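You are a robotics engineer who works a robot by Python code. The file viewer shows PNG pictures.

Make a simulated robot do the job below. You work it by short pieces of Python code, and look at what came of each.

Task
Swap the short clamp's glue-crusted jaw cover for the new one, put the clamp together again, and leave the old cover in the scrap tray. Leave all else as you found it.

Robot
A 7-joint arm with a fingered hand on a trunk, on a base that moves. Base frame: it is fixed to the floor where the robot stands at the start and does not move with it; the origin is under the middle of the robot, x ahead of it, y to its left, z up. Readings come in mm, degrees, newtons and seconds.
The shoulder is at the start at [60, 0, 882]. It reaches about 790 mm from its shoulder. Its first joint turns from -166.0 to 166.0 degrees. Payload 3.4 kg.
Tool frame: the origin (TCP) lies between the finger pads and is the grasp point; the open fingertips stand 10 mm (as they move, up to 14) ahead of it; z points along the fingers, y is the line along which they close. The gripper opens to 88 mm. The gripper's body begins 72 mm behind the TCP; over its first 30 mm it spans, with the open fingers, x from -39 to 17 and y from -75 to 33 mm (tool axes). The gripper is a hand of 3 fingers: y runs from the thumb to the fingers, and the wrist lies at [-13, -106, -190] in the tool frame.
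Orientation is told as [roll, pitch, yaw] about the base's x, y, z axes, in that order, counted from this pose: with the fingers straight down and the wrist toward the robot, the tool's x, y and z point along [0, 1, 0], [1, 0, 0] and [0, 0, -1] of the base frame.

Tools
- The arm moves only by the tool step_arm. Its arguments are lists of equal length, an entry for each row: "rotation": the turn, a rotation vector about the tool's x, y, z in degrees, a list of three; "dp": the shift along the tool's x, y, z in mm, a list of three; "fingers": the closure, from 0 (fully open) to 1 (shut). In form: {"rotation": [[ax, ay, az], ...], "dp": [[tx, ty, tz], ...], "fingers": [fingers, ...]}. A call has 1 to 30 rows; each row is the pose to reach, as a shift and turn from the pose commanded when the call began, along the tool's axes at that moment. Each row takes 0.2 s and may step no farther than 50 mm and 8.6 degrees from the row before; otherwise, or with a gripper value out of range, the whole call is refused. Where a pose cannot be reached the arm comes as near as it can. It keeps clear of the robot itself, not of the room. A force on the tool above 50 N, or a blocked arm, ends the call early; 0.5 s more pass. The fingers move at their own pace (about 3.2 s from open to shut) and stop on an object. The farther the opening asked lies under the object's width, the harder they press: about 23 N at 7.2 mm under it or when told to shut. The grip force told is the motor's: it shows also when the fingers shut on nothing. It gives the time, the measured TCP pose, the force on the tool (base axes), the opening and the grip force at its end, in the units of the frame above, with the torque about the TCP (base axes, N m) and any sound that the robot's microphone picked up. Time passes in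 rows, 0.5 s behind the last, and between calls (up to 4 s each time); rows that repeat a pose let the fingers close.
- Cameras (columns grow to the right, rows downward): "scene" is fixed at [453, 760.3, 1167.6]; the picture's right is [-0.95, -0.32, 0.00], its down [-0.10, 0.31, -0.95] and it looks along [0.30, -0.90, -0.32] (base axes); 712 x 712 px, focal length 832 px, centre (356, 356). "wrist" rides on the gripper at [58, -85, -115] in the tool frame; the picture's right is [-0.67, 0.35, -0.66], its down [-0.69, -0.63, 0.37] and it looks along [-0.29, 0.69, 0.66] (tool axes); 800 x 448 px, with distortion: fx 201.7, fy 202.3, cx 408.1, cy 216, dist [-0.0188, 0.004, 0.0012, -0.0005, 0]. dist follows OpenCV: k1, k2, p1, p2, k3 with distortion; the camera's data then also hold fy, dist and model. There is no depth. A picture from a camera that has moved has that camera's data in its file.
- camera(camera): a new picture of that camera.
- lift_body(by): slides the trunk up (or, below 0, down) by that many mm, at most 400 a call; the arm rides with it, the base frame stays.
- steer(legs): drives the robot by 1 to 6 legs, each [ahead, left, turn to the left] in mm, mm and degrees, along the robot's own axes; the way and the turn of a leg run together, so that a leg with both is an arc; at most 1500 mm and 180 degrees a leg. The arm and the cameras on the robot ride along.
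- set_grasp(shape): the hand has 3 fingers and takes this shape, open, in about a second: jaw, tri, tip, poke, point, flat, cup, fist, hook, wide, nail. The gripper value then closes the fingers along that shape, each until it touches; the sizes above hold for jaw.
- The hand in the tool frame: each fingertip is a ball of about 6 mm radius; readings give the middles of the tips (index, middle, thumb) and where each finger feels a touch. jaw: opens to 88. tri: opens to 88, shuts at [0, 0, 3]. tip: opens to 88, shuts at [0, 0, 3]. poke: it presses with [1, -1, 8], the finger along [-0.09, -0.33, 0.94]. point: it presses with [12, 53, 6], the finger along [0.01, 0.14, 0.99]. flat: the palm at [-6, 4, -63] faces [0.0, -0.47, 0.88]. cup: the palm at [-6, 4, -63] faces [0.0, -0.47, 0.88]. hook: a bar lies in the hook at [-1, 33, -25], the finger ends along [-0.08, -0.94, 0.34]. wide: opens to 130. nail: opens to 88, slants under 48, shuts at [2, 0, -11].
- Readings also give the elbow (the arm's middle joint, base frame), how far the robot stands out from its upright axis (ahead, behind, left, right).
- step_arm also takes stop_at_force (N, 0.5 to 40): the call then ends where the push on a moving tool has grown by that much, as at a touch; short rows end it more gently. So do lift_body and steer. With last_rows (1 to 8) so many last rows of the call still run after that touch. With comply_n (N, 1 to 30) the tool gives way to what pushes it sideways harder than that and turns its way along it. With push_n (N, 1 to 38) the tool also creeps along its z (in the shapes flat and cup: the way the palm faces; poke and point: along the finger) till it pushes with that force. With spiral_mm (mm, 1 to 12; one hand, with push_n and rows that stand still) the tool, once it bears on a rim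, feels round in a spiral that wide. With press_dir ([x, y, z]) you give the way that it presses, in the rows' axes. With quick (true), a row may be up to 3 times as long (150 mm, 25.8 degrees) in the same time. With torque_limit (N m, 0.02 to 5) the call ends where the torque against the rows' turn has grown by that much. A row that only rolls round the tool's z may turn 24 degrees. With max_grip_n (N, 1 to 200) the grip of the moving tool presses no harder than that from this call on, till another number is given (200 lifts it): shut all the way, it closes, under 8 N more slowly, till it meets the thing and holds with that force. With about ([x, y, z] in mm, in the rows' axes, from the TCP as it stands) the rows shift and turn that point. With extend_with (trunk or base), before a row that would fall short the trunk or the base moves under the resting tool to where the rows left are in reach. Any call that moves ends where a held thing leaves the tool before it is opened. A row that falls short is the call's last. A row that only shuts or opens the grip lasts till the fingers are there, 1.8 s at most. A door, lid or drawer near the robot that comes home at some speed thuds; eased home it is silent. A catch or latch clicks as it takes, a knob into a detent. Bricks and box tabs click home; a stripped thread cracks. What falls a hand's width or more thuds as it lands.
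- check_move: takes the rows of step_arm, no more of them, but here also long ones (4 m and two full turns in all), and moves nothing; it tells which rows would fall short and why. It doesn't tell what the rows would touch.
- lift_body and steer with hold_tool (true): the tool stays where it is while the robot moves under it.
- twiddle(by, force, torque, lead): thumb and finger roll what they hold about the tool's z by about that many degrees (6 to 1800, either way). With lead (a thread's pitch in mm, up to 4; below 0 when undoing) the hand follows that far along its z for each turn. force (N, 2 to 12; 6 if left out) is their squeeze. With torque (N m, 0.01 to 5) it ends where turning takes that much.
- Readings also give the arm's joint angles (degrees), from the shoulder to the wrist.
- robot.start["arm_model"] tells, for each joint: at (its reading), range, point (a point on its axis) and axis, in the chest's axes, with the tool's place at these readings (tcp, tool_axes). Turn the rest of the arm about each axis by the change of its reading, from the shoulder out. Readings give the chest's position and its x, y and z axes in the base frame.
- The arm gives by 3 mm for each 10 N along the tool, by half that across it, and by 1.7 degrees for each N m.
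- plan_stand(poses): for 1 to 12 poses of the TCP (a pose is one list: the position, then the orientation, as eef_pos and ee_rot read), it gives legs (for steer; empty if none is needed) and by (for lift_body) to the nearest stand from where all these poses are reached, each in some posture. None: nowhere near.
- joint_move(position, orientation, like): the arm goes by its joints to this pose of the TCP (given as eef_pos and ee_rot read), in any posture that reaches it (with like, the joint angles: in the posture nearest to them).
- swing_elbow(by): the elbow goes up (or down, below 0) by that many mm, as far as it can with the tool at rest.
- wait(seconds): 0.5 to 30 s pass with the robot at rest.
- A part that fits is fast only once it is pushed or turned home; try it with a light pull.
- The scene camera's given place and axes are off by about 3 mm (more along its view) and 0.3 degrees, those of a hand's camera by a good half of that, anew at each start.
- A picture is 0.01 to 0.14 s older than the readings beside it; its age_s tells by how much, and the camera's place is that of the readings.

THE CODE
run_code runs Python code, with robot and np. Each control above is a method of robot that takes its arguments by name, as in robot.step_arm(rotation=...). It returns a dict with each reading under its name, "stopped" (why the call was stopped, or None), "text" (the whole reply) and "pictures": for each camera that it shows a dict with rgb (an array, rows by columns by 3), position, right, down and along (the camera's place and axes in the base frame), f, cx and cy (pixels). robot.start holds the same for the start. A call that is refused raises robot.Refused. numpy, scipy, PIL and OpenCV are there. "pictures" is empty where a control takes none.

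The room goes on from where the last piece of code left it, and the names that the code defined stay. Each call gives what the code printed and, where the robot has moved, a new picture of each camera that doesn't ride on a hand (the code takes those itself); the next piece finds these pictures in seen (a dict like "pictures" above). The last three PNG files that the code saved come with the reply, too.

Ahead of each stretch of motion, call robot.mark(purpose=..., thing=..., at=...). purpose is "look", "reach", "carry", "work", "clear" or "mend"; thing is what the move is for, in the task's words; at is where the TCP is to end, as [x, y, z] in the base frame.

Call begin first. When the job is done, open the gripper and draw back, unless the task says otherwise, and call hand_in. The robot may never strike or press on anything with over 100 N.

Request:
begin()

```text
The code runs in /workdir/runs/start0.
clock: 0.0
eef_pos: [464.3, 16.5, 1027.2]
ee_rot: [-0.1, -0.1, 0.0]
force: [-0.2, -0.8, -0.4]
ft_torque: [0.01, -0.01, 0.01]
grip_width: 87.6
gripper_force: 0.1
shape: jaw
fingertips: [[5.2, 49.2, 1.8], [-8.9, 49.6, 2.4], [0.7, -50.1, 1.4]]
joint angles: [0.7, -8.5, 1.2, 91.4, -0.1, 60.1, 0.5]
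elbow: [53.5, 2.3, 1142.7]
trunk travel left (down, up): [-355.0, 235.0]
robot x, y, heading: [-1.8, 1.4, -0.1]
stands out: [529.0, 245.0, 240.0, 236.0]
chest position: [-0.9, 0.6, 881.5]
chest axes: [[1.0, 0.0, 0.0005], [0.0, 1.0, -0.0005], [-0.0005, 0.0005, 1.0]]
at 0 s; pictures: scene
```

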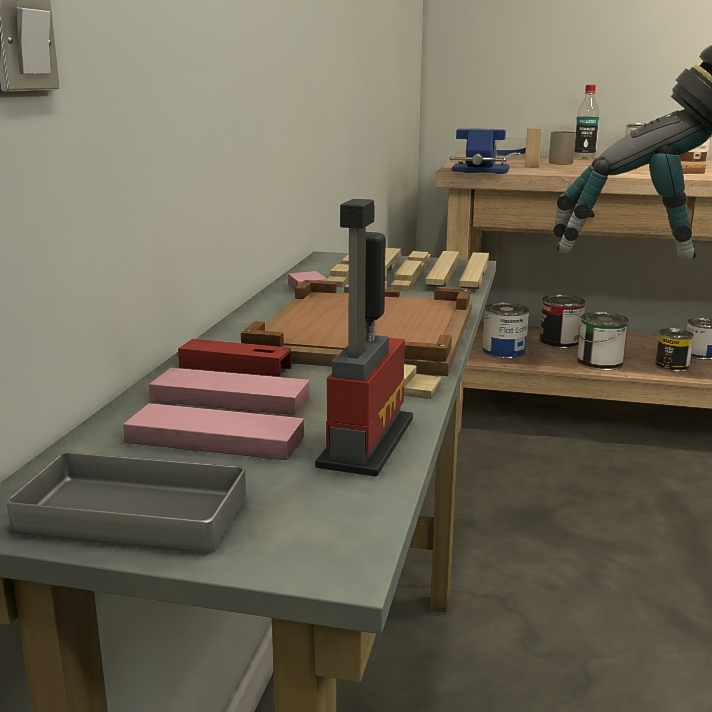

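```python
from PIL import Image
import numpy as np, cv2
print(robot.start.keys())
print(robot.start['text'])
print(robot.start['arm_model'])
s=robot.camera(camera='scene'); w=robot.camera(camera='wrist')
S0=s['pictures']['scene']; W0=w['pictures']['wrist']
print({k:v for k,v in S0.items() if k!='rgb'}); print({k:v for k,v in W0.items() if k!='rgb'})
def crop(p,box,sc,name):
    im=Image.fromarray(p['rgb'] if isinstance(p,dict) else p).crop(box)
    im=im.resize((int(im.width*sc),int(im.height*sc)),Image.BICUBIC); im.save(name)
crop(S0,(290,180,470,490),4,'a.png')
crop(S0,(100,300,340,480),5,'b.png')
crop(W0,(0,0,800,448),2,'c.png')
```

```text
dict_keys(['stopped', 'text', 'clock', 'eef_pos', 'ee_rot', 'force', 'ft_torque', 'grip_width', 'gripper_force', 'shape', 'fingertips', 'joint angles', 'elbow', 'trunk travel left (down, up)', 'robot x, y, heading', 'stands out', 'chest position', 'chest axes', 'pictures', 'arm_model'])
clock: 0.0
eef_pos: [464.3, 16.5, 1027.2]
ee_rot: [-0.1, -0.1, 0.0]
force: [-0.2, -0.8, -0.4]
ft_torque: [0.01, -0.01, 0.01]
grip_width: 87.6
gripper_force: 0.1
shape: jaw
fingertips: [[5.2, 49.2, 1.8], [-8.9, 49.6, 2.4], [0.7, -50.1, 1.4]]
joint angles: [0.7, -8.5, 1.2, 91.4, -0.1, 60.1, 0.5]
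elbow: [53.5, 2.3, 1142.7]
trunk travel left (down, up): [-355.0, 235.0]
robot x, y, heading: [-1.8, 1.4, -0.1]
stands out: [529.0, 245.0, 240.0, 236.0]
chest position: [-0.9, 0.6, 881.5]
chest axes: [[1.0, 0.0, 0.0005], [0.0, 1.0, -0.0005], [-0.0005, 0.0005, 1.0]]
{'at': [0.74, -8.48, 1.16, 91.36, -0.12, 60.13, 0.49], 'range': [[-164.0, 164.0], [-84.0, 118.0], [-147.0, 147.0], [2.0, 147.0], [-164.0, 164.0], [-115.0, 115.0], [-172.0, 172.0]], 'point': [[60.4, -0.4, -153.2], [60.5, -0.5, 0.3], [49.0, -0.4, 77.6], [56.1, 0.1, 262.9], [150.5, 0.9, 309.2], [360.1, 2.4, 335.3], [402.1, 2.5, 279.3]], 'axis': [[-0.0005, 0.0005, -1.0], [0.013, 0.9999, 0.0005], [-0.147, 0.0014, 0.9891], [-0.007, 1.0, -0.0024], [0.9923, 0.0073, 0.1235], [-0.0068, 1.0, -0.0046], [0.6014, 0.0004, -0.799]], 'slides': [False, False, False, False, False, False, False], 'tcp': [465.9, 15.2, 145.4], 'tool_axes': [[0.0, 1.0, 0.0005], [1.0, 0.0, -0.0006], [-0.0006, 0.0005, -1.0]]}
{'position': array([ 453. ,  760.3, 1167.6]), 'right': array([-0.9468, -0.3219,  0.    ]), 'down': array([-0.104 ,  0.306 , -0.9463]), 'along': array([ 0.3046, -0.896 , -0.3232]), 'f': 831.9, 'cx': 356.0, 'cy': 356.0, 'age_s': 0.043}
{'position': array([ 378.1,   73.8, 1141.8]), 'right': array([ 0.3495, -0.6692,  0.6558]), 'down': array([-0.6288, -0.6863, -0.3654]), 'along': array([ 0.6945, -0.2847, -0.6607]), 'f': 201.7, 'cx': 408.1, 'cy': 216.0, 'fy': 202.3, 'dist': array([-0.0188,  0.004 ,  0.0012, -0.0005,  0.    ]), 'model': 'radial', 'age_s': 0.032}
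at 0 s; pictures: a.png, b.png, c.png
```

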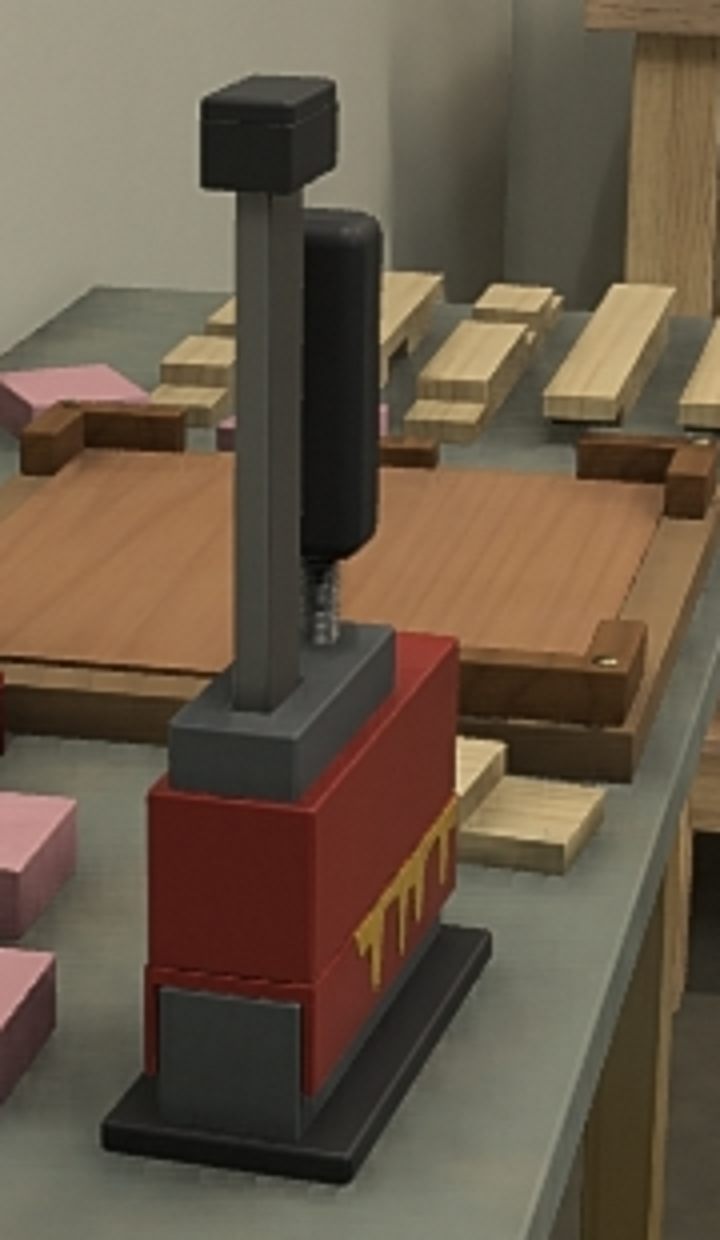

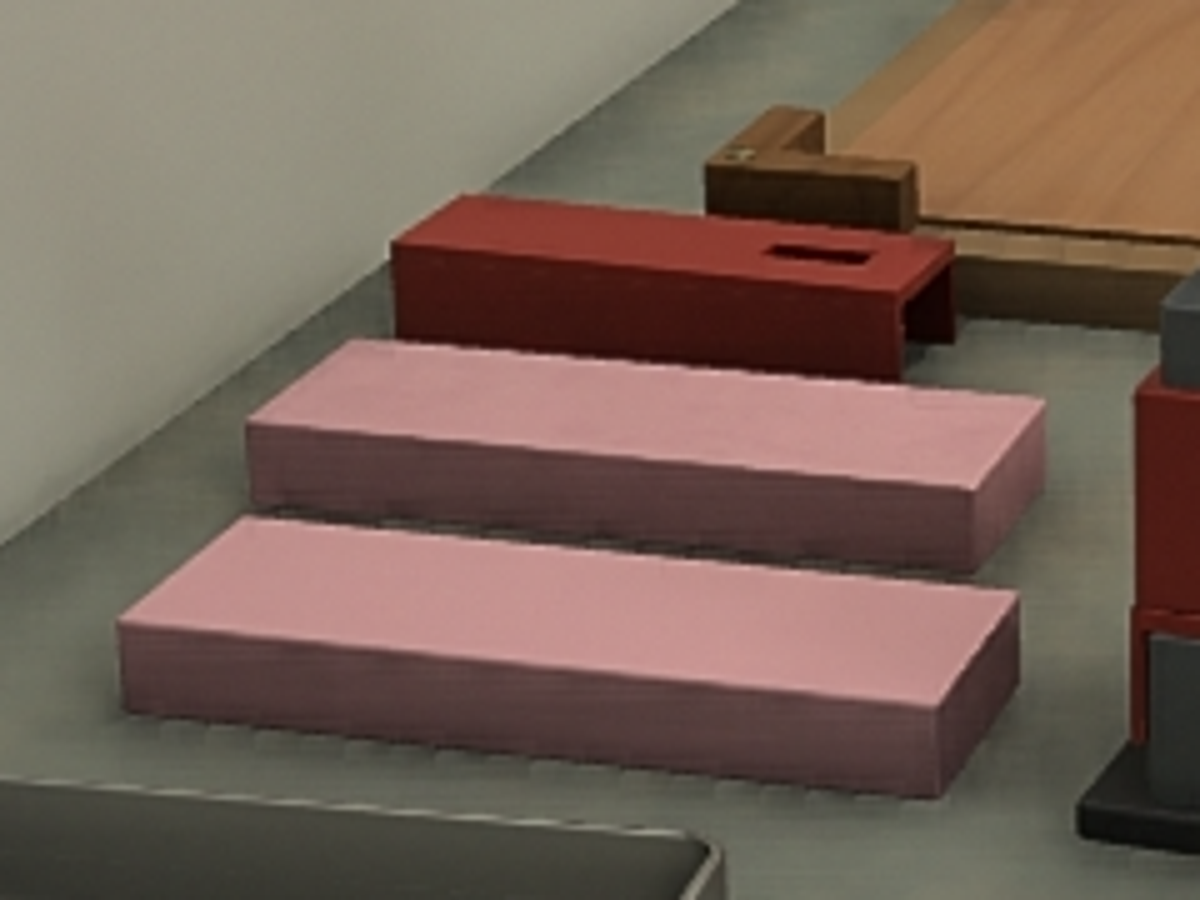

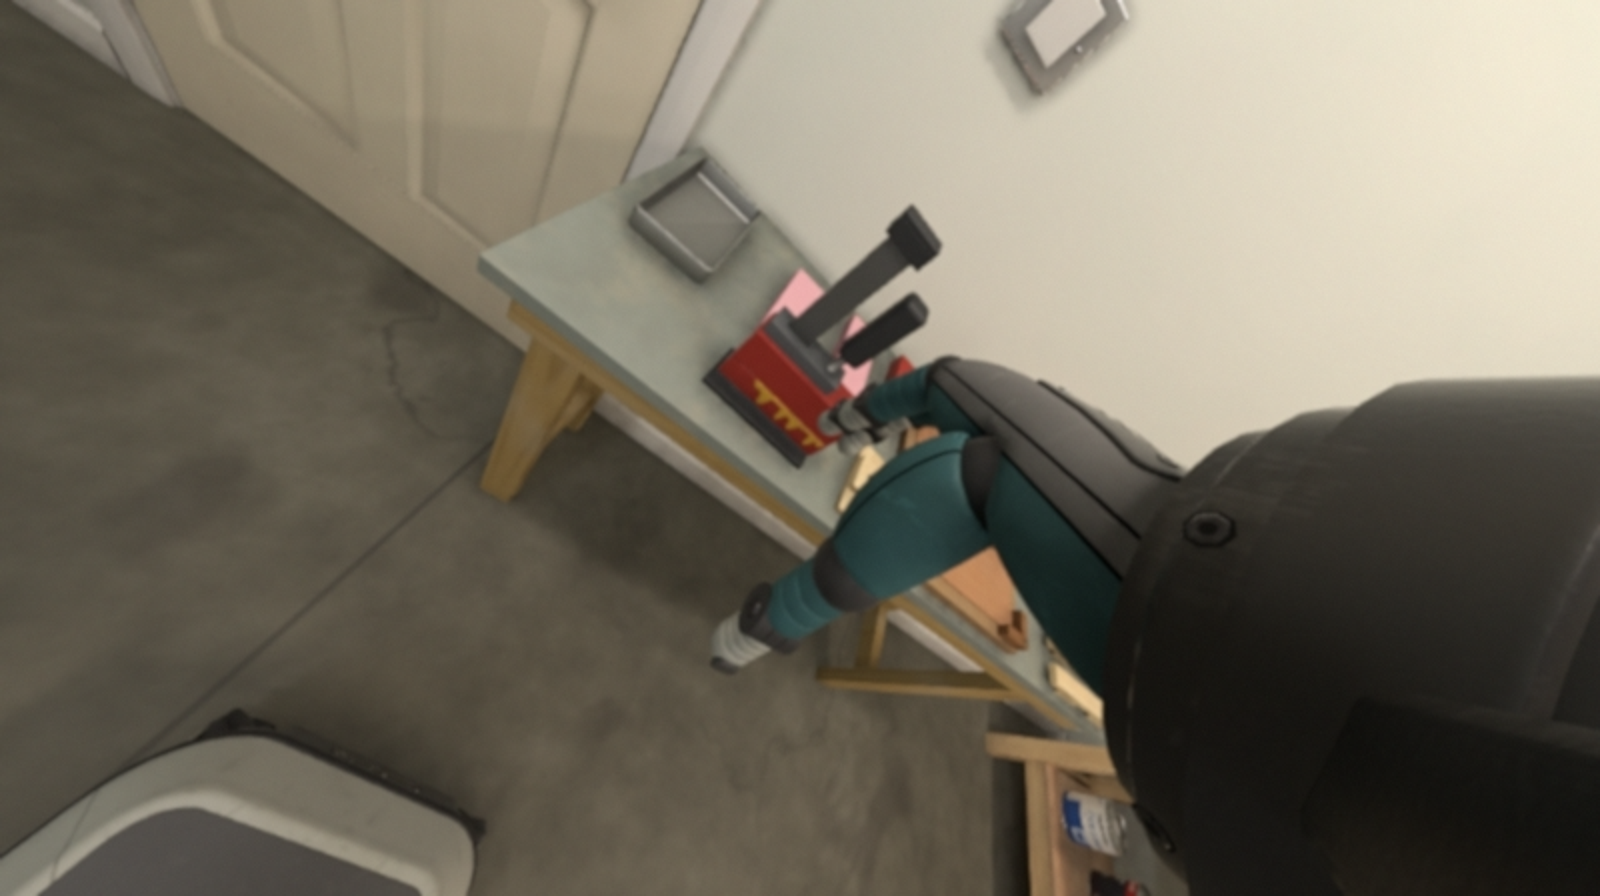

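```python
from scipy.spatial.transform import Rotation as Rot
from scipy.optimize import least_squares
from PIL import ImageDraw
def shot(cam,n=1):
    ps=[robot.camera(camera=cam)['pictures'][cam] for i in range(n)]
    p=dict(ps[-1]); p['rgb']=np.mean([q['rgb'].astype(float) for q in ps],0).round().astype(np.uint8); return p
def camR(p):
    M=np.array([p['right'],p['down'],p['along']],float); u,s,vt=np.linalg.svd(M); return u@vt
def KD(p):
    return np.array([[p['f'],0,p['cx']],[0,p.get('fy',p['f']),p['cy']],[0,0,1.]]), np.array(p.get('dist',np.zeros(5)),float)
def proj(p,X):
    X=np.atleast_2d(np.array(X,float)); c=(X-p['position'])@camR(p).T; K,D=KD(p)
    return cv2.projectPoints(c.reshape(-1,1,3),np.zeros(3),np.zeros(3),K,D)[0].reshape(-1,2)
def ray(p,uv):
    K,D=KD(p); n=cv2.undistortPoints(np.array(uv,float).reshape(1,1,2),K,D).ravel()
    d=camR(p).T@np.array([n[0],n[1],1]); return d/np.linalg.norm(d)
def onplane(p,uv,v,ax=2):
    d=ray(p,uv); t=(v-p['position'][ax])/d[ax]; return p['position']+t*d
def tri(*obs):
    A=np.zeros((3,3));b=np.zeros(3)
    for p,uv in obs:
        d=ray(p,uv);M=np.eye(3)-np.outer(d,d);A+=M;b+=M@p['position']
    X=np.linalg.solve(A,b)
    return X.round(1),[ (proj(p,X)[0]-uv).round(1) for p,uv in obs]
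def zoom(p,box,sc,name,step=10,pts=None,lines=None,gamma=1.0):
    a=p['rgb']
    if gamma!=1: a=(255*(a/255.)**gamma).astype(np.uint8)
    im=Image.fromarray(a).crop(box); im=im.resize((int(im.width*sc),int(im.height*sc)),Image.BICUBIC)
    d=ImageDraw.Draw(im)
    T=lambda u,v:((u-box[0]+.5)*sc,(v-box[1]+.5)*sc)
    for u in range(-(-box[0]//step)*step,box[2],step):
        x=T(u,0)[0]; d.line([x,0,x,8],fill='yellow'); d.text((x+2,8),str(u),fill='yellow')
        for v in range(-(-box[1]//step)*step,box[3],step):
            y=T(u,v)[1]; d.rectangle([x-.5,y-.5,x+.5,y+.5],fill='cyan')
    for v in range(-(-box[1]//step)*step,box[3],step):
        y=T(0,v)[1]; d.line([0,y,8,y],fill='yellow'); d.text((10,y-4),str(v),fill='yellow')
    if pts is not None:
        for u,v in proj(p,pts):
            x,y=T(u,v); d.ellipse([x-3,y-3,x+3,y+3],outline='lime')
    if lines is not None:
        for A,B in lines:
            q=proj(p,np.linspace(A,B,8)); d.line([T(*k) for k in q],fill='lime')
    im.save(name)
S1=shot('scene',6); W1=shot('wrist',6)
print(np.abs(S1['rgb'].astype(int)-S0['rgb']).mean())
zoom(S1,(305,320,425,485),8,'a.png',gamma=.75)
zoom(S1,(325,190,405,350),8,'b.png',gamma=.65)
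zoom(W1,(340,90,480,240),8,'c.png',gamma=.75)
```

```text
0.6208772566595127
at 0 s; pictures: a.png, b.png, c.png
```

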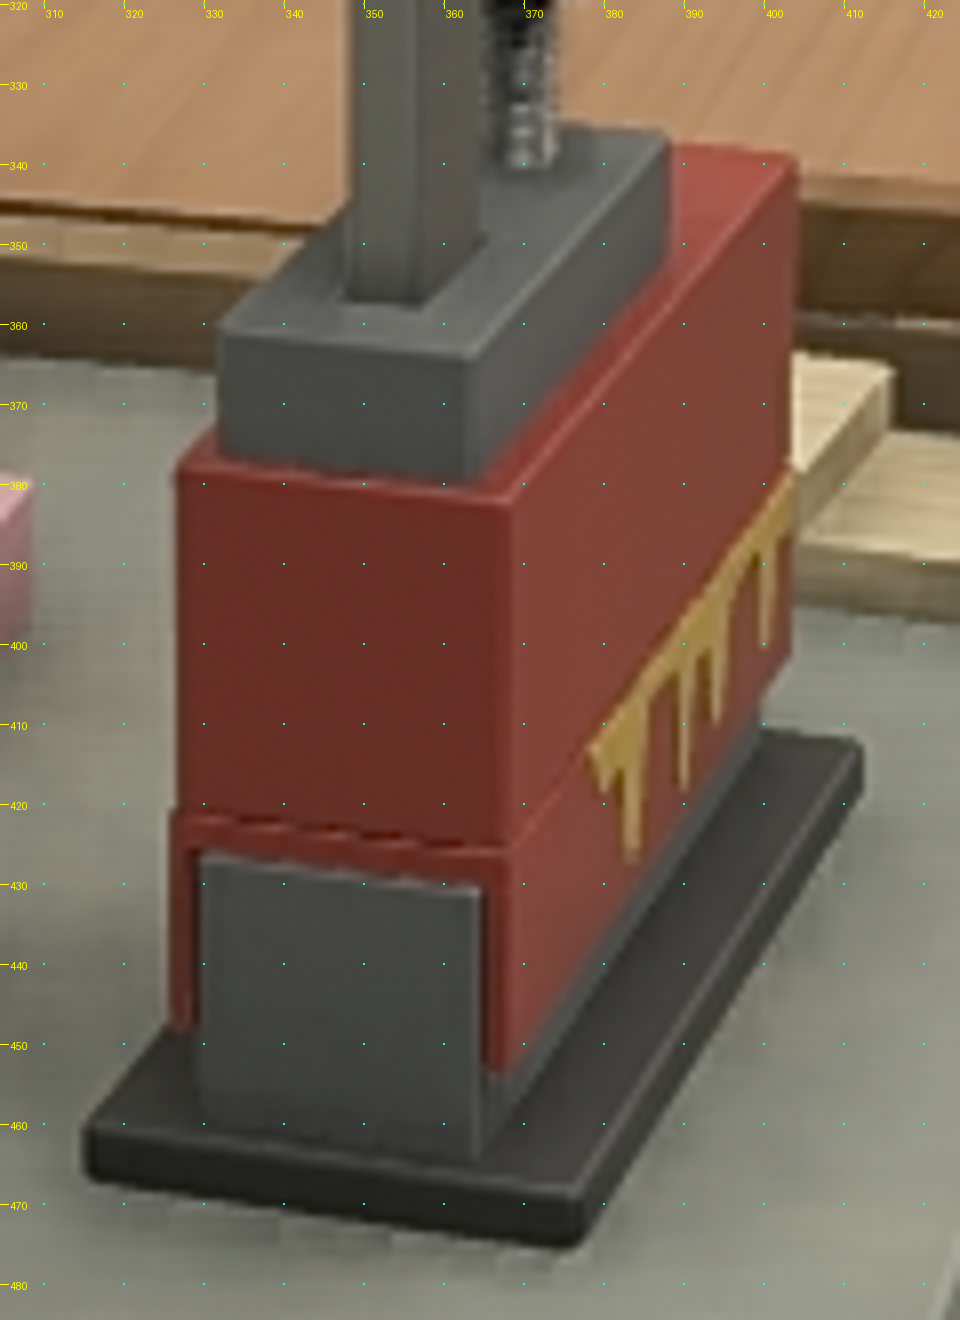

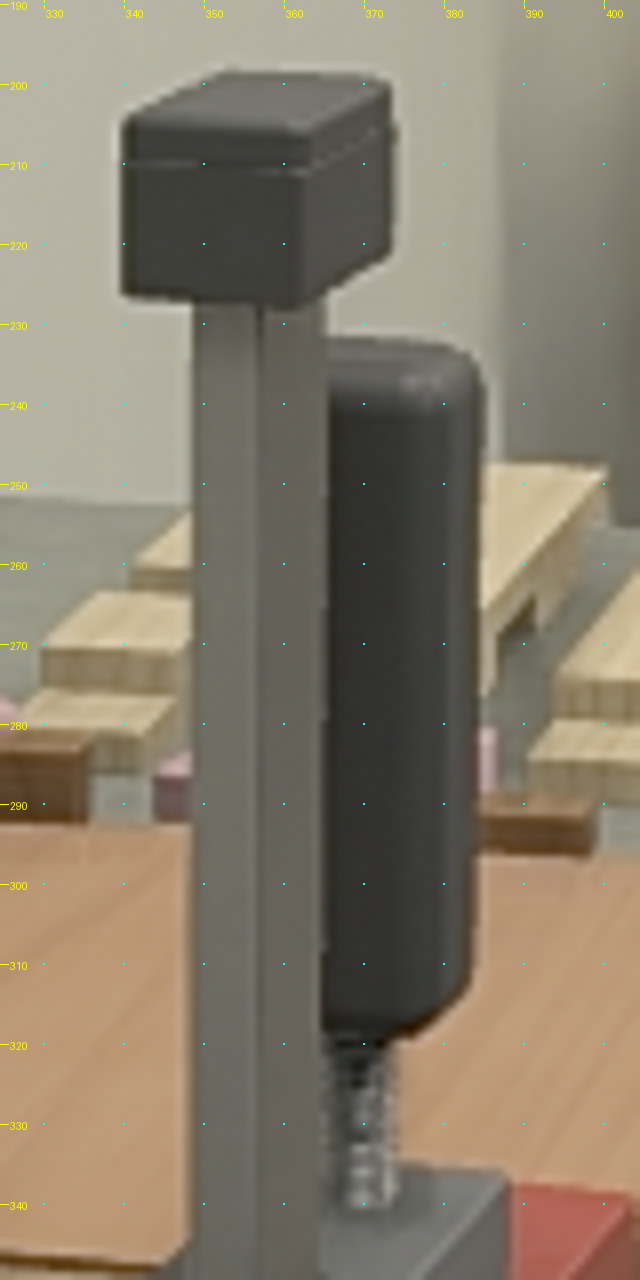

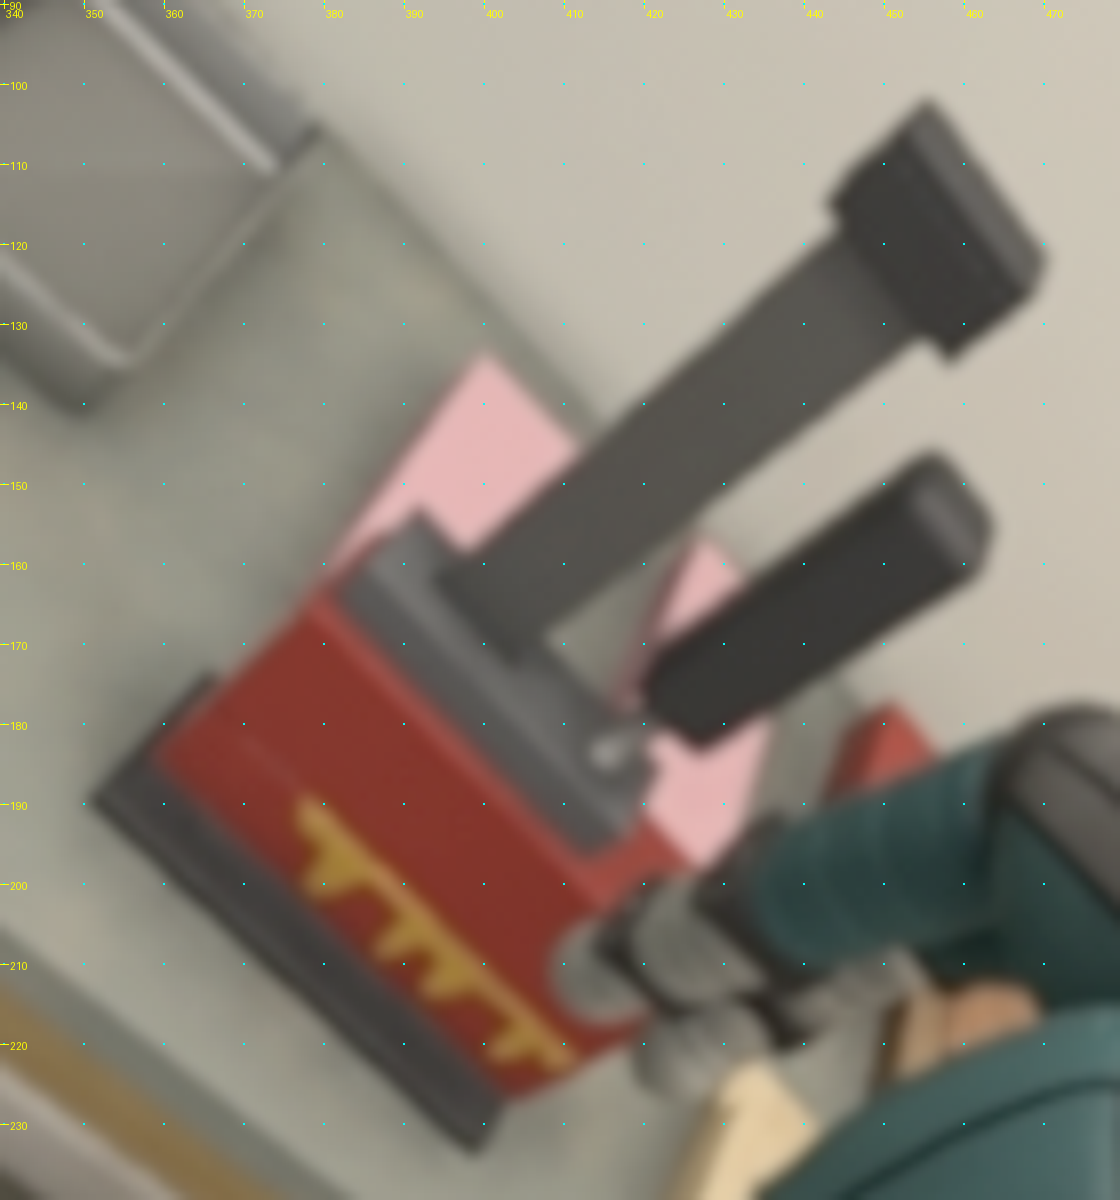

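```python
for n,a,b in [('plate+y',(376.5,475.5),(350.5,189.5)),('plate-y',(412.5,418.5),(398.5,234)),('jawtop',(368.3,382),(379.5,164)),('capb+',(362,228.3),(442.7,115)),('capb-',(373.5,221),(458,135)),('cov+',(368,453.5),(358,184)),('cov-',(403.5,401.5),(403,227.5)),('grey+y+x',(331.7,360.7),(392,152.7)),('capt+y+x',(339.7,204.5),(455.5,101.5)),('tablecorner',(382,608),(240.5,127.5)),('pink',(123.5,423.7),(400,133.3)),('newc',(178,348),(451,177))]:
    print(n,tri((S1,a),(W1,b)))
zoom(S1,(165,325,315,405),8,'a.png',gamma=.75)
zoom(S1,(0,380,460,640),3,'b.png',step=20,gamma=.85)
zoom(S1,(200,235,520,420),4,'c.png',step=20,gamma=.85)
```

```text
plate+y (array([666.3,  72.5, 800.7]), [array([-0.3, -0.3]), array([-0.1,  0.1])])
plate-y (array([670.2, -73.8, 800.6]), [array([-0.4, -0.5]), array([-0.2,  0.2])])
jawtop (array([676.8,  69.2, 895.4]), [array([-1. , -1.5]), array([-0.7,  0.6])])
capb+ (array([ 686.4,   58. , 1036.2]), [array([-0.3, -0.9]), array([-0.5,  0.4])])
capb- (array([ 687.1,   21.6, 1036.6]), [array([-0.2, -0.6]), array([-0.3,  0.2])])
cov+ (array([675.3,  69.8, 820.7]), [array([0.3, 0.3]), array([ 0.2, -0.1])])
cov- (array([678.2, -67.6, 821. ]), [array([0.6, 0.7]), array([ 0.3, -0.3])])
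grey+y+x (array([712.5,  67.7, 910.3]), [array([0.1, 0.1]), array([ 0.1, -0. ])])
capt+y+x (array([ 706.8,   58.9, 1055.9]), [array([-0. , -0.2]), array([-0.1,  0.1])])
tablecorner (array([601.2, 265.7, 796.8]), [array([-0.2, -0.1]), array([-0.1,  0. ])])
pink (array([935.5,  88.1, 823.1]), [array([0.1, 0.1]), array([ 0., -0.])])
newc (array([ 998.6, -131.4,  829.2]), [array([0.3, 0.7]), array([ 0.2, -0.2])])
at 0 s; pictures: a.png, b.png, c.png
```

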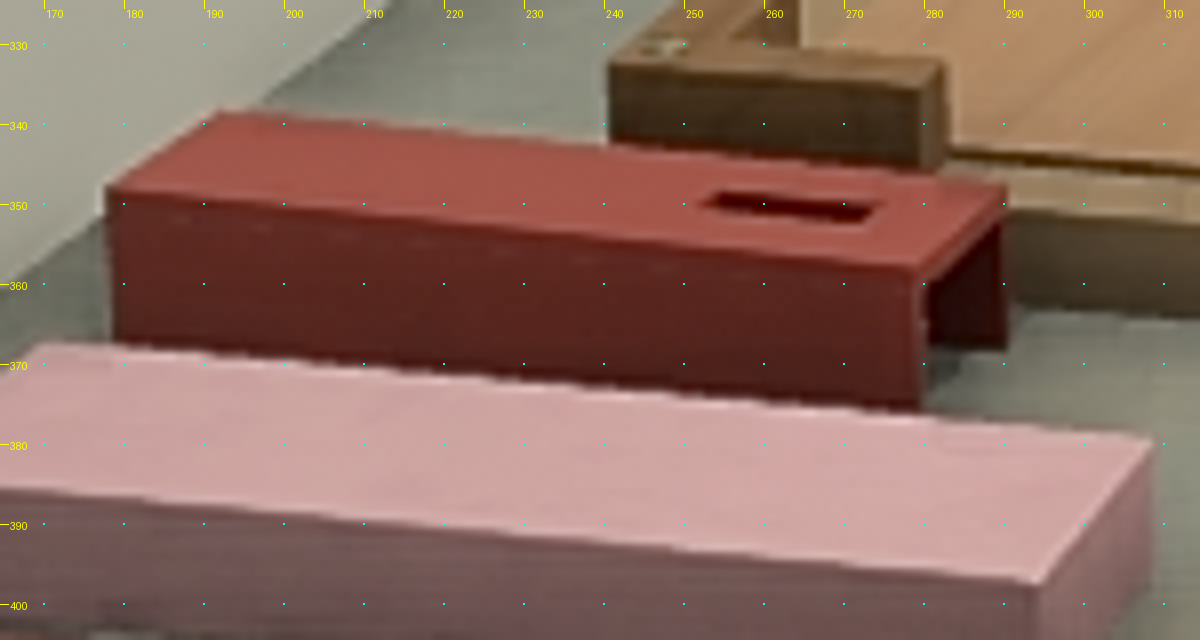

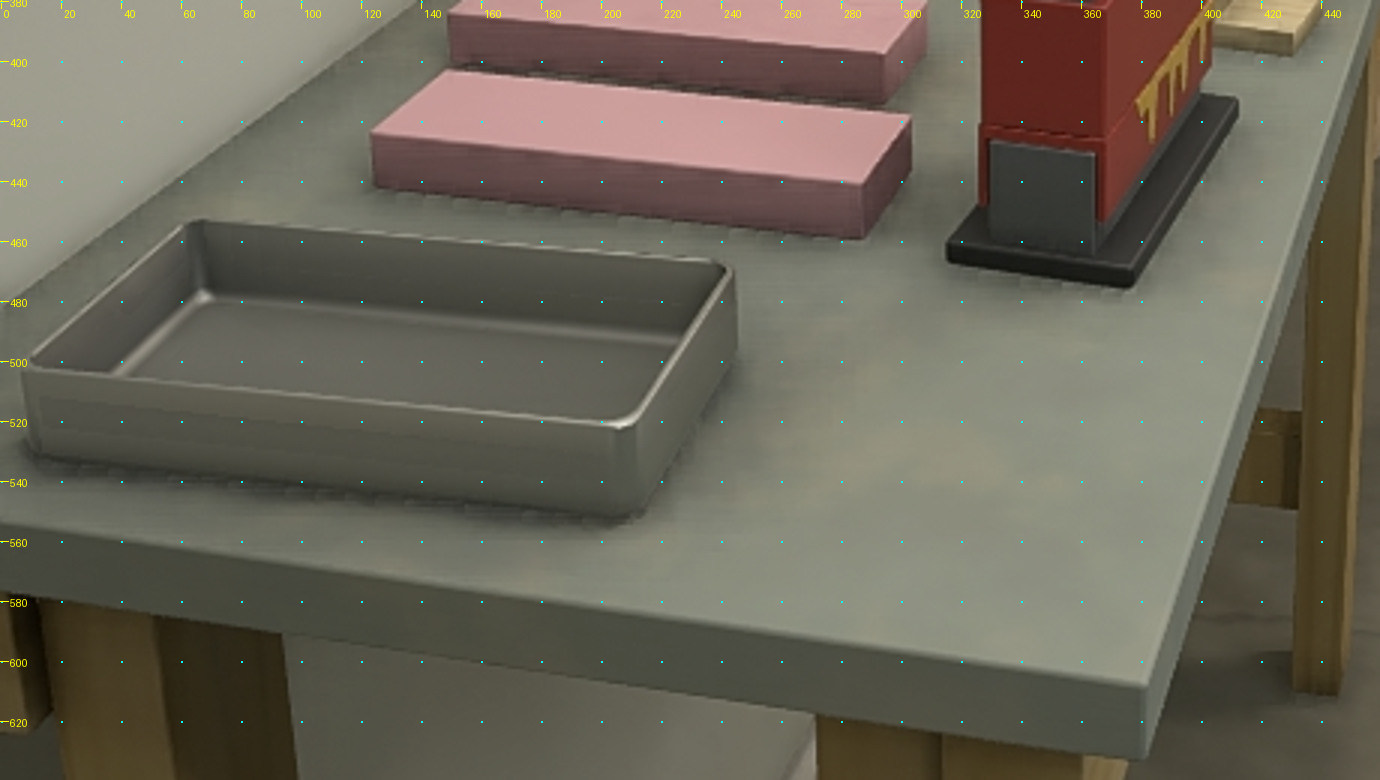

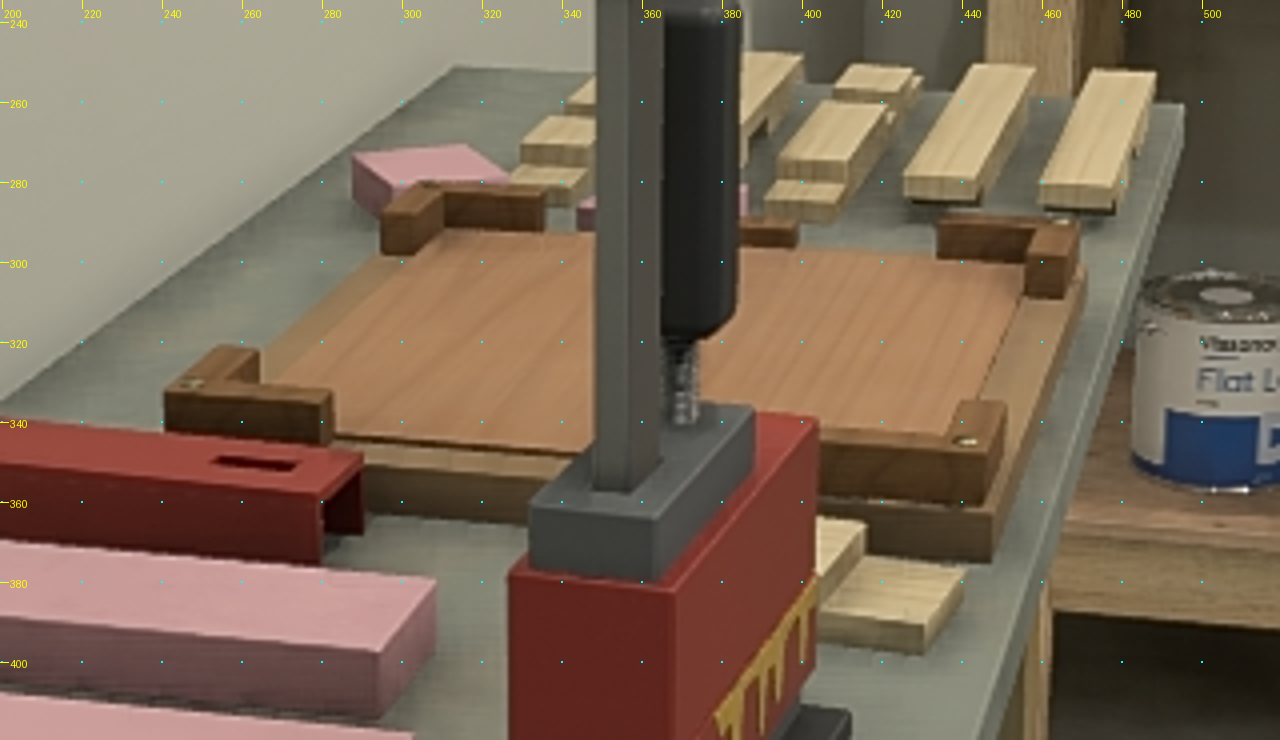

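```python
np.set_printoptions(suppress=True,precision=1,linewidth=150)
ZT=799.5
def P(n,z,*uvs):
    print(n,[onplane(S1,uv,z).round(1).tolist() for uv in uvs])
P('newcover bottom',ZT,(290.3,368.3))
b=onplane(S1,(290.3,368.3),ZT); print(onplane(S1,(290.3,347.6),b[1],1))
for z in (828,830): P('newcover top',z,(177.5,348),(192,338.3),(290.3,347.6),(279.3,358.2)); P('slot',z,(252,350.6),(255,348.3),(274.8,350),(272,352.5))
P('table',ZT,(382,608),(0,553),(495.5,260.5),(313,251),(0,481))
P('pink1 b',ZT,(124,442),(287,459),(303.5,436)); P('pink1 t',821,(123.5,423.7),(287,440.5),(303.5,417.7),(148.5,402.7))
P('pink2 t',821,(149,384),(294.5,397.3),(308.5,379),(170,367.3))
P('tray b',ZT,(10,532),(211,554),(245.5,494)); P('tray t',830,(5,501.5),(210,523),(246,467),(62,452))
P('plate',ZT,(315,466.5),(376.5,475.5),(412.5,418.5))
P('wood',ZT,(430.5,398),(440,383),(403,395.5))
P('board',ZT,(447.5,375),(290,363))
```

```text
newcover bottom [[865.5, -185.1, 799.5]]
[ 864.7 -185.1  828.2]
newcover top [[1003.1, -136.9, 828.0], [1006.0, -179.9, 828.0], [864.9, -185.7, 828.0], [861.3, -142.1, 828.0]]
slot [[906.8, -158.4, 828.0], [907.2, -168.2, 828.0], [880.0, -170.1, 828.0], [879.2, -159.7, 828.0]]
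newcover top [[999.8, -131.7, 830.0], [1002.7, -174.4, 830.0], [862.5, -180.1, 830.0], [858.9, -136.8, 830.0]]
slot [[904.1, -153.0, 830.0], [904.5, -162.8, 830.0], [877.5, -164.6, 830.0], [876.7, -154.3, 830.0]]
table [[600.0, 269.4, 799.5], [913.8, 299.1, 799.5], [723.7, -929.7, 799.5], [1115.4, -898.1, 799.5], [1002.0, 196.9, 799.5]]
pink1 b [[940.8, 83.1, 799.5], [762.5, 65.3, 799.5], [767.9, 8.3, 799.5]]
pink1 t [[938.6, 83.8, 821.0], [761.0, 67.5, 821.0], [767.2, 8.8, 821.0], [945.7, 24.8, 821.0]]
pink2 t [[976.9, -26.1, 821.0], [798.9, -42.1, 821.0], [806.0, -102.0, 821.0], [984.0, -85.3, 821.0]]
tray b [[928.7, 269.9, 799.5], [751.6, 245.5, 799.5], [769.7, 145.1, 799.5]]
tray t [[926.8, 272.1, 830.0], [749.0, 248.4, 830.0], [765.4, 150.0, 830.0], [942.7, 177.1, 830.0]]
plate [[729.7, 71.9, 799.5], [666.5, 70.9, 799.5], [670.0, -75.1, 799.5]]
wood [[665.9, -142.0, 799.5], [666.9, -195.1, 799.5], [699.2, -139.3, 799.5]]
board [[664.5, -226.5, 799.5], [874.1, -204.4, 799.5]]
at 0 s; pictures: none, as the robot has not moved
```

```python
R0=np.array([[0,1,0],[1,0,0],[0,0,-1.]]).T
def Rof(rpy): return Rot.from_euler('xyz',rpy,degrees=True).as_matrix()@R0
def rpyof(R): return Rot.from_matrix(R@R0.T).as_euler('xyz',degrees=True)
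poses=[[697,40,1048,0,0,1.5],[698,-3,995,0,0,1.5],[698,-3,1225,0,0,1.5],[698,-10,836,0,0,1.5],[700,170,946,0,0,1.5],[650,125,812,0,0,1.5],[850,211,818,0,0,98],[940,-162,816,0,0,92]]
print(robot.plan_stand(poses=poses)['text'])
print(robot.plan_stand(poses=poses[:6])['text'])
for z in (30,100,200,300): print(z,[onplane(W1,uv,z) for uv in [(118,357),(243,413),(120,368),(232,410)]])
print('legs',onplane(W1,(241,243),0),onplane(W1,(253,251),0), onplane(S1,(449,611),0))
print(tri((S1,(340,680)),(W1,(256,158))))
AM=robot.start['arm_model']
q0=np.array(AM['at']);PT=np.array(AM['point']);AX=np.array(AM['axis']);RG=np.array(AM['range'])
def fk(q):
    R=np.eye(3);t=np.zeros(3);pts=[]
    for i in range(7):
        pts.append(R@PT[i]+t)
        Ri=Rot.from_rotvec(AX[i]/np.linalg.norm(AX[i])*np.radians(q[i]-q0[i])).as_matrix()
        t=R@(PT[i]-Ri@PT[i])+t;R=R@Ri
    return R@np.array(AM['tcp'])+t,R@np.array(AM['tool_axes']).T,np.array(pts)
def ik(pose,stand,qi):
    x,y,h,dz=stand; Rc=Rot.from_euler('z',h,degrees=True).as_matrix()
    p=Rc.T@(np.array(pose[:3])-[x,y,881.5+dz]);R=Rc.T@Rof(pose[3:])
    def f(q):
        a,B,pts=fk(q)
        return np.r_[a-p,Rot.from_matrix(B@R.T).as_rotvec()*300,0.002*(q-qi),0.3*((q-RG.mean(1))/(RG[:,1]-RG[:,0])*2)**3]
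    r=least_squares(f,np.clip(qi,RG[:,0]+1,RG[:,1]-1),bounds=(RG[:,0],RG[:,1]),max_nfev=60)
    return r.x,np.linalg.norm(r.fun[:6]),Rc@fk(r.x)[2][3]+[x,y,881.5+dz]
for st in [(350,-170,0,100),(340,-150,0,60),(350,-200,20,100)]:
    print(st);q=q0.copy()
    for ps in poses:
        q,e,el=ik(ps,st,q);print('  ',ps,q.round(0),round(e,1),el.round(0))
```

```text
legs: [[450.0, -225.0, 0.0], [0.0, 0.0, -15.0]]
by: 200.0
legs: [[225.0, 0.0, 0.0]]
by: 200.0
30 [array([223.3, 198. ,  30. ]), array([ 223.6, -214.6,   30. ]), array([206.1, 170.8,  30. ]), array([ 219.5, -175.9,   30. ])]
100 [array([233. , 190.2, 100. ]), array([ 233.3, -196.4,  100. ]), array([217. , 164.7, 100. ]), array([ 229.5, -160.2,  100. ])]
200 [array([247., 179., 200.]), array([ 247.2, -170.5,  200. ]), array([232.4, 156. , 200. ]), array([ 243.8, -137.7,  200. ])]
300 [array([260.9, 167.9, 300. ]), array([ 261.1, -144.5,  300. ]), array([247.9, 147.2, 300. ]), array([ 258. , -115.3,  300. ])]
legs [666.6 240.1   0. ] [669.1 180.4   0. ] [ 770.7 -835.4    0. ]
(array([636. , 249.6, 706.5]), [array([4.8, 3.9]), array([ 2.1, -1.3])])
(350, -170, 0, 100)
   [697, 40, 1048, 0, 0, 1.5] [ -4. -22.  34. 114. -11.  55.  41.] 0.0 [ 337. -156. 1233.]
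   [698, -3, 995, 0, 0, 1.5] [ -6. -27.  27. 129. -10.  44.  37.] 0.0 [ 320. -165. 1228.]
   [698, -3, 1225, 0, 0, 1.5] [ -7. -14.  23.  76. -12.  85.  27.] 0.0 [ 375. -161. 1242.]
   [698, -10, 836, 0, 0, 1.5] [  1.  -7.  39. 146. -63.  19.  95.] 0.0 [ 406. -149. 1244.]
   [700, 170, 946, 0, 0, 1.5] [-20.  13.  44. 105. -51.  57.  87.] 0.0 [ 479. -120. 1230.]
   [650, 125, 812, 0, 0, 1.5] [-31.  16.  35. 129. -72.  44. 120.] 0.0 [ 487. -102. 1224.]
   [850, 211, 818, 0, 0, 98] [ -37.   60.  -13.   52. -128.  -63.   91.] 0.0 [ 608.  -32. 1085.]
   [940, -162, 816, 0, 0, 92] [  -1.   66.  -28.   44. -119.  -89.   64.] 0.0 [ 661. -182. 1061.]
(340, -150, 0, 60)
   [697, 40, 1048, 0, 0, 1.5] [ -3. -23.  29. 108.  -9.  60.  34.] 0.0 [ 328. -137. 1194.]
   [698, -3, 995, 0, 0, 1.5] [ -5. -28.  22. 123.  -7.  50.  29.] 0.0 [ 307. -146. 1187.]
   [698, -3, 1225, 0, 0, 1.5] [ -5.  -8.  23.  61. -13.  93.  23.] 0.0 [ 395. -138. 1204.]
   [698, -10, 836, 0, 0, 1.5] [  8. -18.  38. 145. -23.  18.  51.] 0.0 [ 351. -123. 1198.]
   [700, 170, 946, 0, 0, 1.5] [-14.   7.  47. 103. -43.  58.  77.] 0.0 [ 447. -114. 1198.]
   [650, 125, 812, 0, 0, 1.5] [-19.   6.  43. 131. -61.  42. 106.] 0.0 [ 443. -111. 1198.]
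   [850, 211, 818, 0, 0, 98] [ -30.   56.   -3.   51. -139.  -66.   96.] 0.0 [ 604.  -35. 1061.]
   [940, -162, 816, 0, 0, 92] [   6.   70.  -25.   27. -121.  -97.   72.] 0.0 [ 653. -191. 1000.]
(350, -200, 20, 100)
   [697, 40, 1048, 0, 0, 1.5] [  5. -18.  26. 113. -19.  56.  48.] 0.0 [ 354. -179. 1239.]
   [698, -3, 995, 0, 0, 1.5] [  5. -23.  21. 127. -18.  45.  44.] 0.0 [ 334. -187. 1234.]
   [698, -3, 1225, 0, 0, 1.5] [ -0. -12.  16.  74. -17.  86.  31.] 0.0 [ 386. -178. 1244.]
   [698, -10, 836, 0, 0, 1.5] [  2.  -4.  21. 144. -67.  22.  98.] 0.0 [ 416. -164. 1244.]
   [700, 170, 946, 0, 0, 1.5] [-14.  13.  31. 102. -48.  56.  85.] 0.0 [ 471. -117. 1229.]
   [650, 125, 812, 0, 0, 1.5] [-23.  16.  23. 127. -68.  42. 118.] 0.0 [ 473.  -99. 1223.]
   [850, 211, 818, 0, 0, 98] [ -18.   63.  -16.   47. -126.  -65.   93.] 0.0 [ 606.  -34. 1072.]
   [940, -162, 816, 0, 0, 92] [  18.   67.  -29.   43. -118.  -90.   65.] 0.0 [ 659. -187. 1057.]
at 0 s; pictures: scene
```

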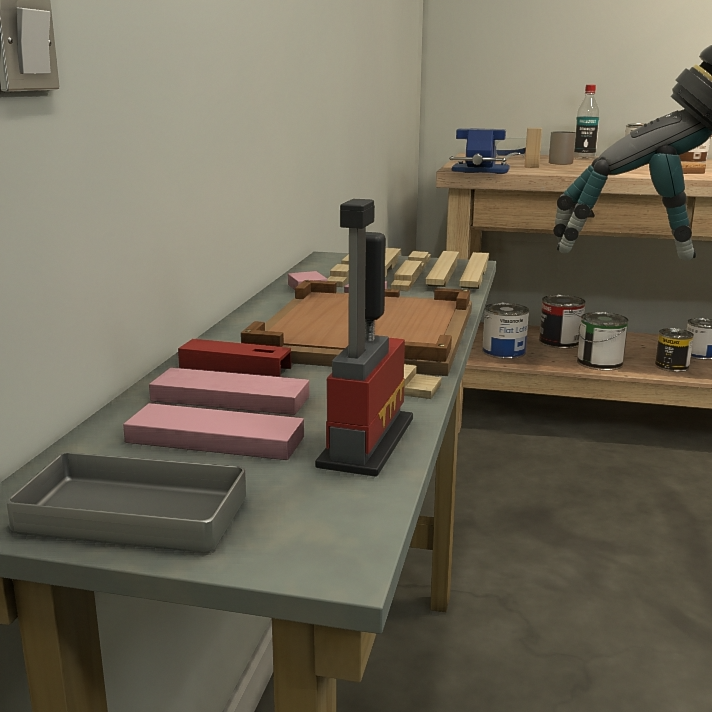

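```python
LAST=[robot.start]
def show(r):
    LAST[0]=r
    print({k:r.get(k) for k in ['stopped','clock','eef_pos','ee_rot','force','ft_torque','grip_width','gripper_force','fingertips','joint angles']})
    known=['clock','eef_pos','ee_rot','force:','ft_torque','grip_width','gripper_force','shape','fingertips','joint angles','elbow','trunk travel','robot x','stands out','chest ']
    for l in r['text'].split('\n'):
        if not any(l.startswith(k) for k in known): print('   >',l)
    return r
def cur():
    r=LAST[0]; return np.array(r['eef_pos'],float),Rof(r['ee_rot'])
robot.mark(purpose='reach',thing="short clamp's end cap",at=[697,41,1050])
show(robot.lift_body(by=90))
r=show(robot.steer(legs=[[250,30,0]]))
print(r['text'])
W2=shot('wrist',4); S2=shot('scene',4)
crop(W2,(0,0,800,448),2,'c.png')
```

```text
{'stopped': None, 'clock': 1.6, 'eef_pos': [465.5, 16.8, 1117.0], 'ee_rot': [-0.2, -0.1, 0.0], 'force': [-0.3, -0.4, 0.3], 'ft_torque': [0.02, 0.0, 0.02], 'grip_width': 87.7, 'gripper_force': 0.1, 'fingertips': [[5.2, 49.2, 1.8], [-8.9, 49.6, 2.4], [0.7, -50.1, 1.4]], 'joint angles': [0.2, -8.4, 0.7, 91.4, -0.3, 60.0, 0.6]}
{'stopped': None, 'clock': 3.7, 'eef_pos': [716.1, 47.2, 1117.0], 'ee_rot': [-0.2, -0.1, 0.1], 'force': [-0.8, 0.2, 0.9], 'ft_torque': [0.01, 0.01, -0.01], 'grip_width': 87.7, 'gripper_force': 0.1, 'fingertips': [[5.2, 49.2, 1.8], [-8.9, 49.6, 2.4], [0.7, -50.1, 1.4]], 'joint angles': [0.2, -8.5, 0.7, 91.3, -0.3, 60.2, 0.6]}
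clock: 3.7
eef_pos: [716.1, 47.2, 1117.0]
ee_rot: [-0.2, -0.1, 0.1]
force: [-0.8, 0.2, 0.9]
ft_torque: [0.01, 0.01, -0.01]
grip_width: 87.7
gripper_force: 0.1
shape: jaw
fingertips: [[5.2, 49.2, 1.8], [-8.9, 49.6, 2.4], [0.7, -50.1, 1.4]]
joint angles: [0.2, -8.5, 0.7, 91.3, -0.3, 60.2, 0.6]
elbow: [305.9, 31.0, 1229.9]
trunk travel left (down, up): [-445.0, 145.0]
robot x, y, heading: [253.3, 32.4, 0.2]
stands out: [529.0, 269.0, 253.0, 254.0]
chest position: [251.2, 30.2, 971.1]
chest axes: [[1.0, 0.0013, 0.0004], [-0.0013, 1.0, -0.0006], [-0.0004, 0.0006, 1.0]]
at 4 s; pictures: scene, c.png
```

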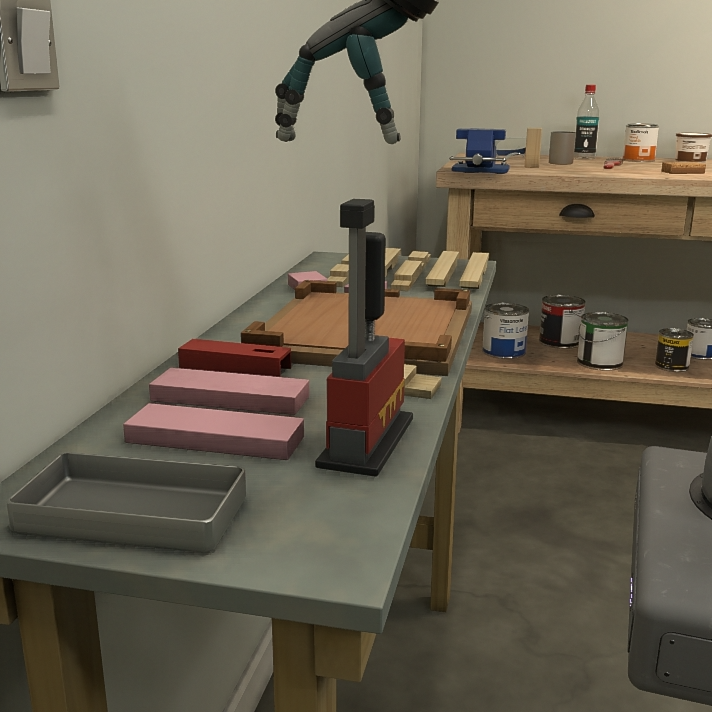

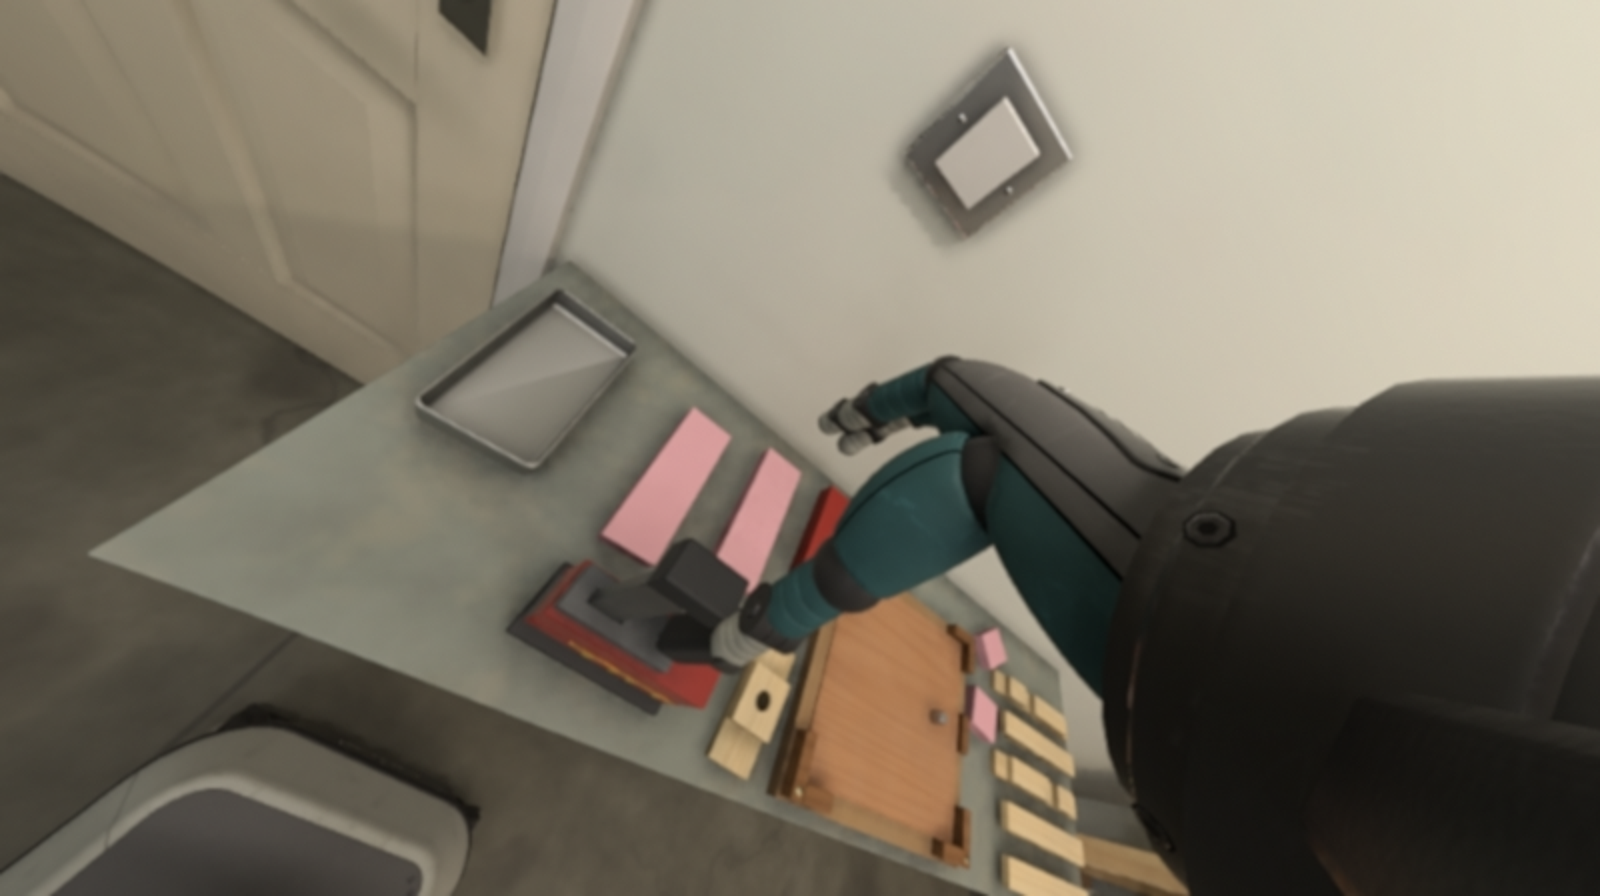

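```python
def boxl(c,sz,yaw=0,R=None):
    R=Rot.from_euler('z',yaw,degrees=True).as_matrix() if R is None else R
    V=[np.array(c,float)+R@(np.array([i,j,k])*np.array(sz)/2) for i in(-1,1) for j in(-1,1) for k in(-1,1)]
    return [(V[a],V[b]) for a in range(8) for b in range(a+1,8) if (a^b) in(1,2,4)]
def tipsW(r=None):
    r=r or LAST[0]; return np.array(r['eef_pos'])+np.array(r['fingertips'])@Rof(r['ee_rot']).T
L=boxl([697,40,1046],[21,37,20],1.4)+boxl([698.3,-1,835],[44,142,28.5],1.4)+boxl([699,-1,803],[64,146,7],1.4)
zoom(W2,(245,255,395,365),8,'a.png',gamma=.65,pts=tipsW(),lines=L)
zoom(W2,(245,255,395,365),8,'b.png',gamma=.65)
zoom(S2,(265,100,415,240),7,'c.png',gamma=.75,pts=tipsW(),lines=L)
print(proj(W2,tipsW()))
```

```text
[[414.2 209. ]
 [423.9 219.4]
 [364.1 317.7]]
at 4 s; pictures: a.png, b.png, c.png
```

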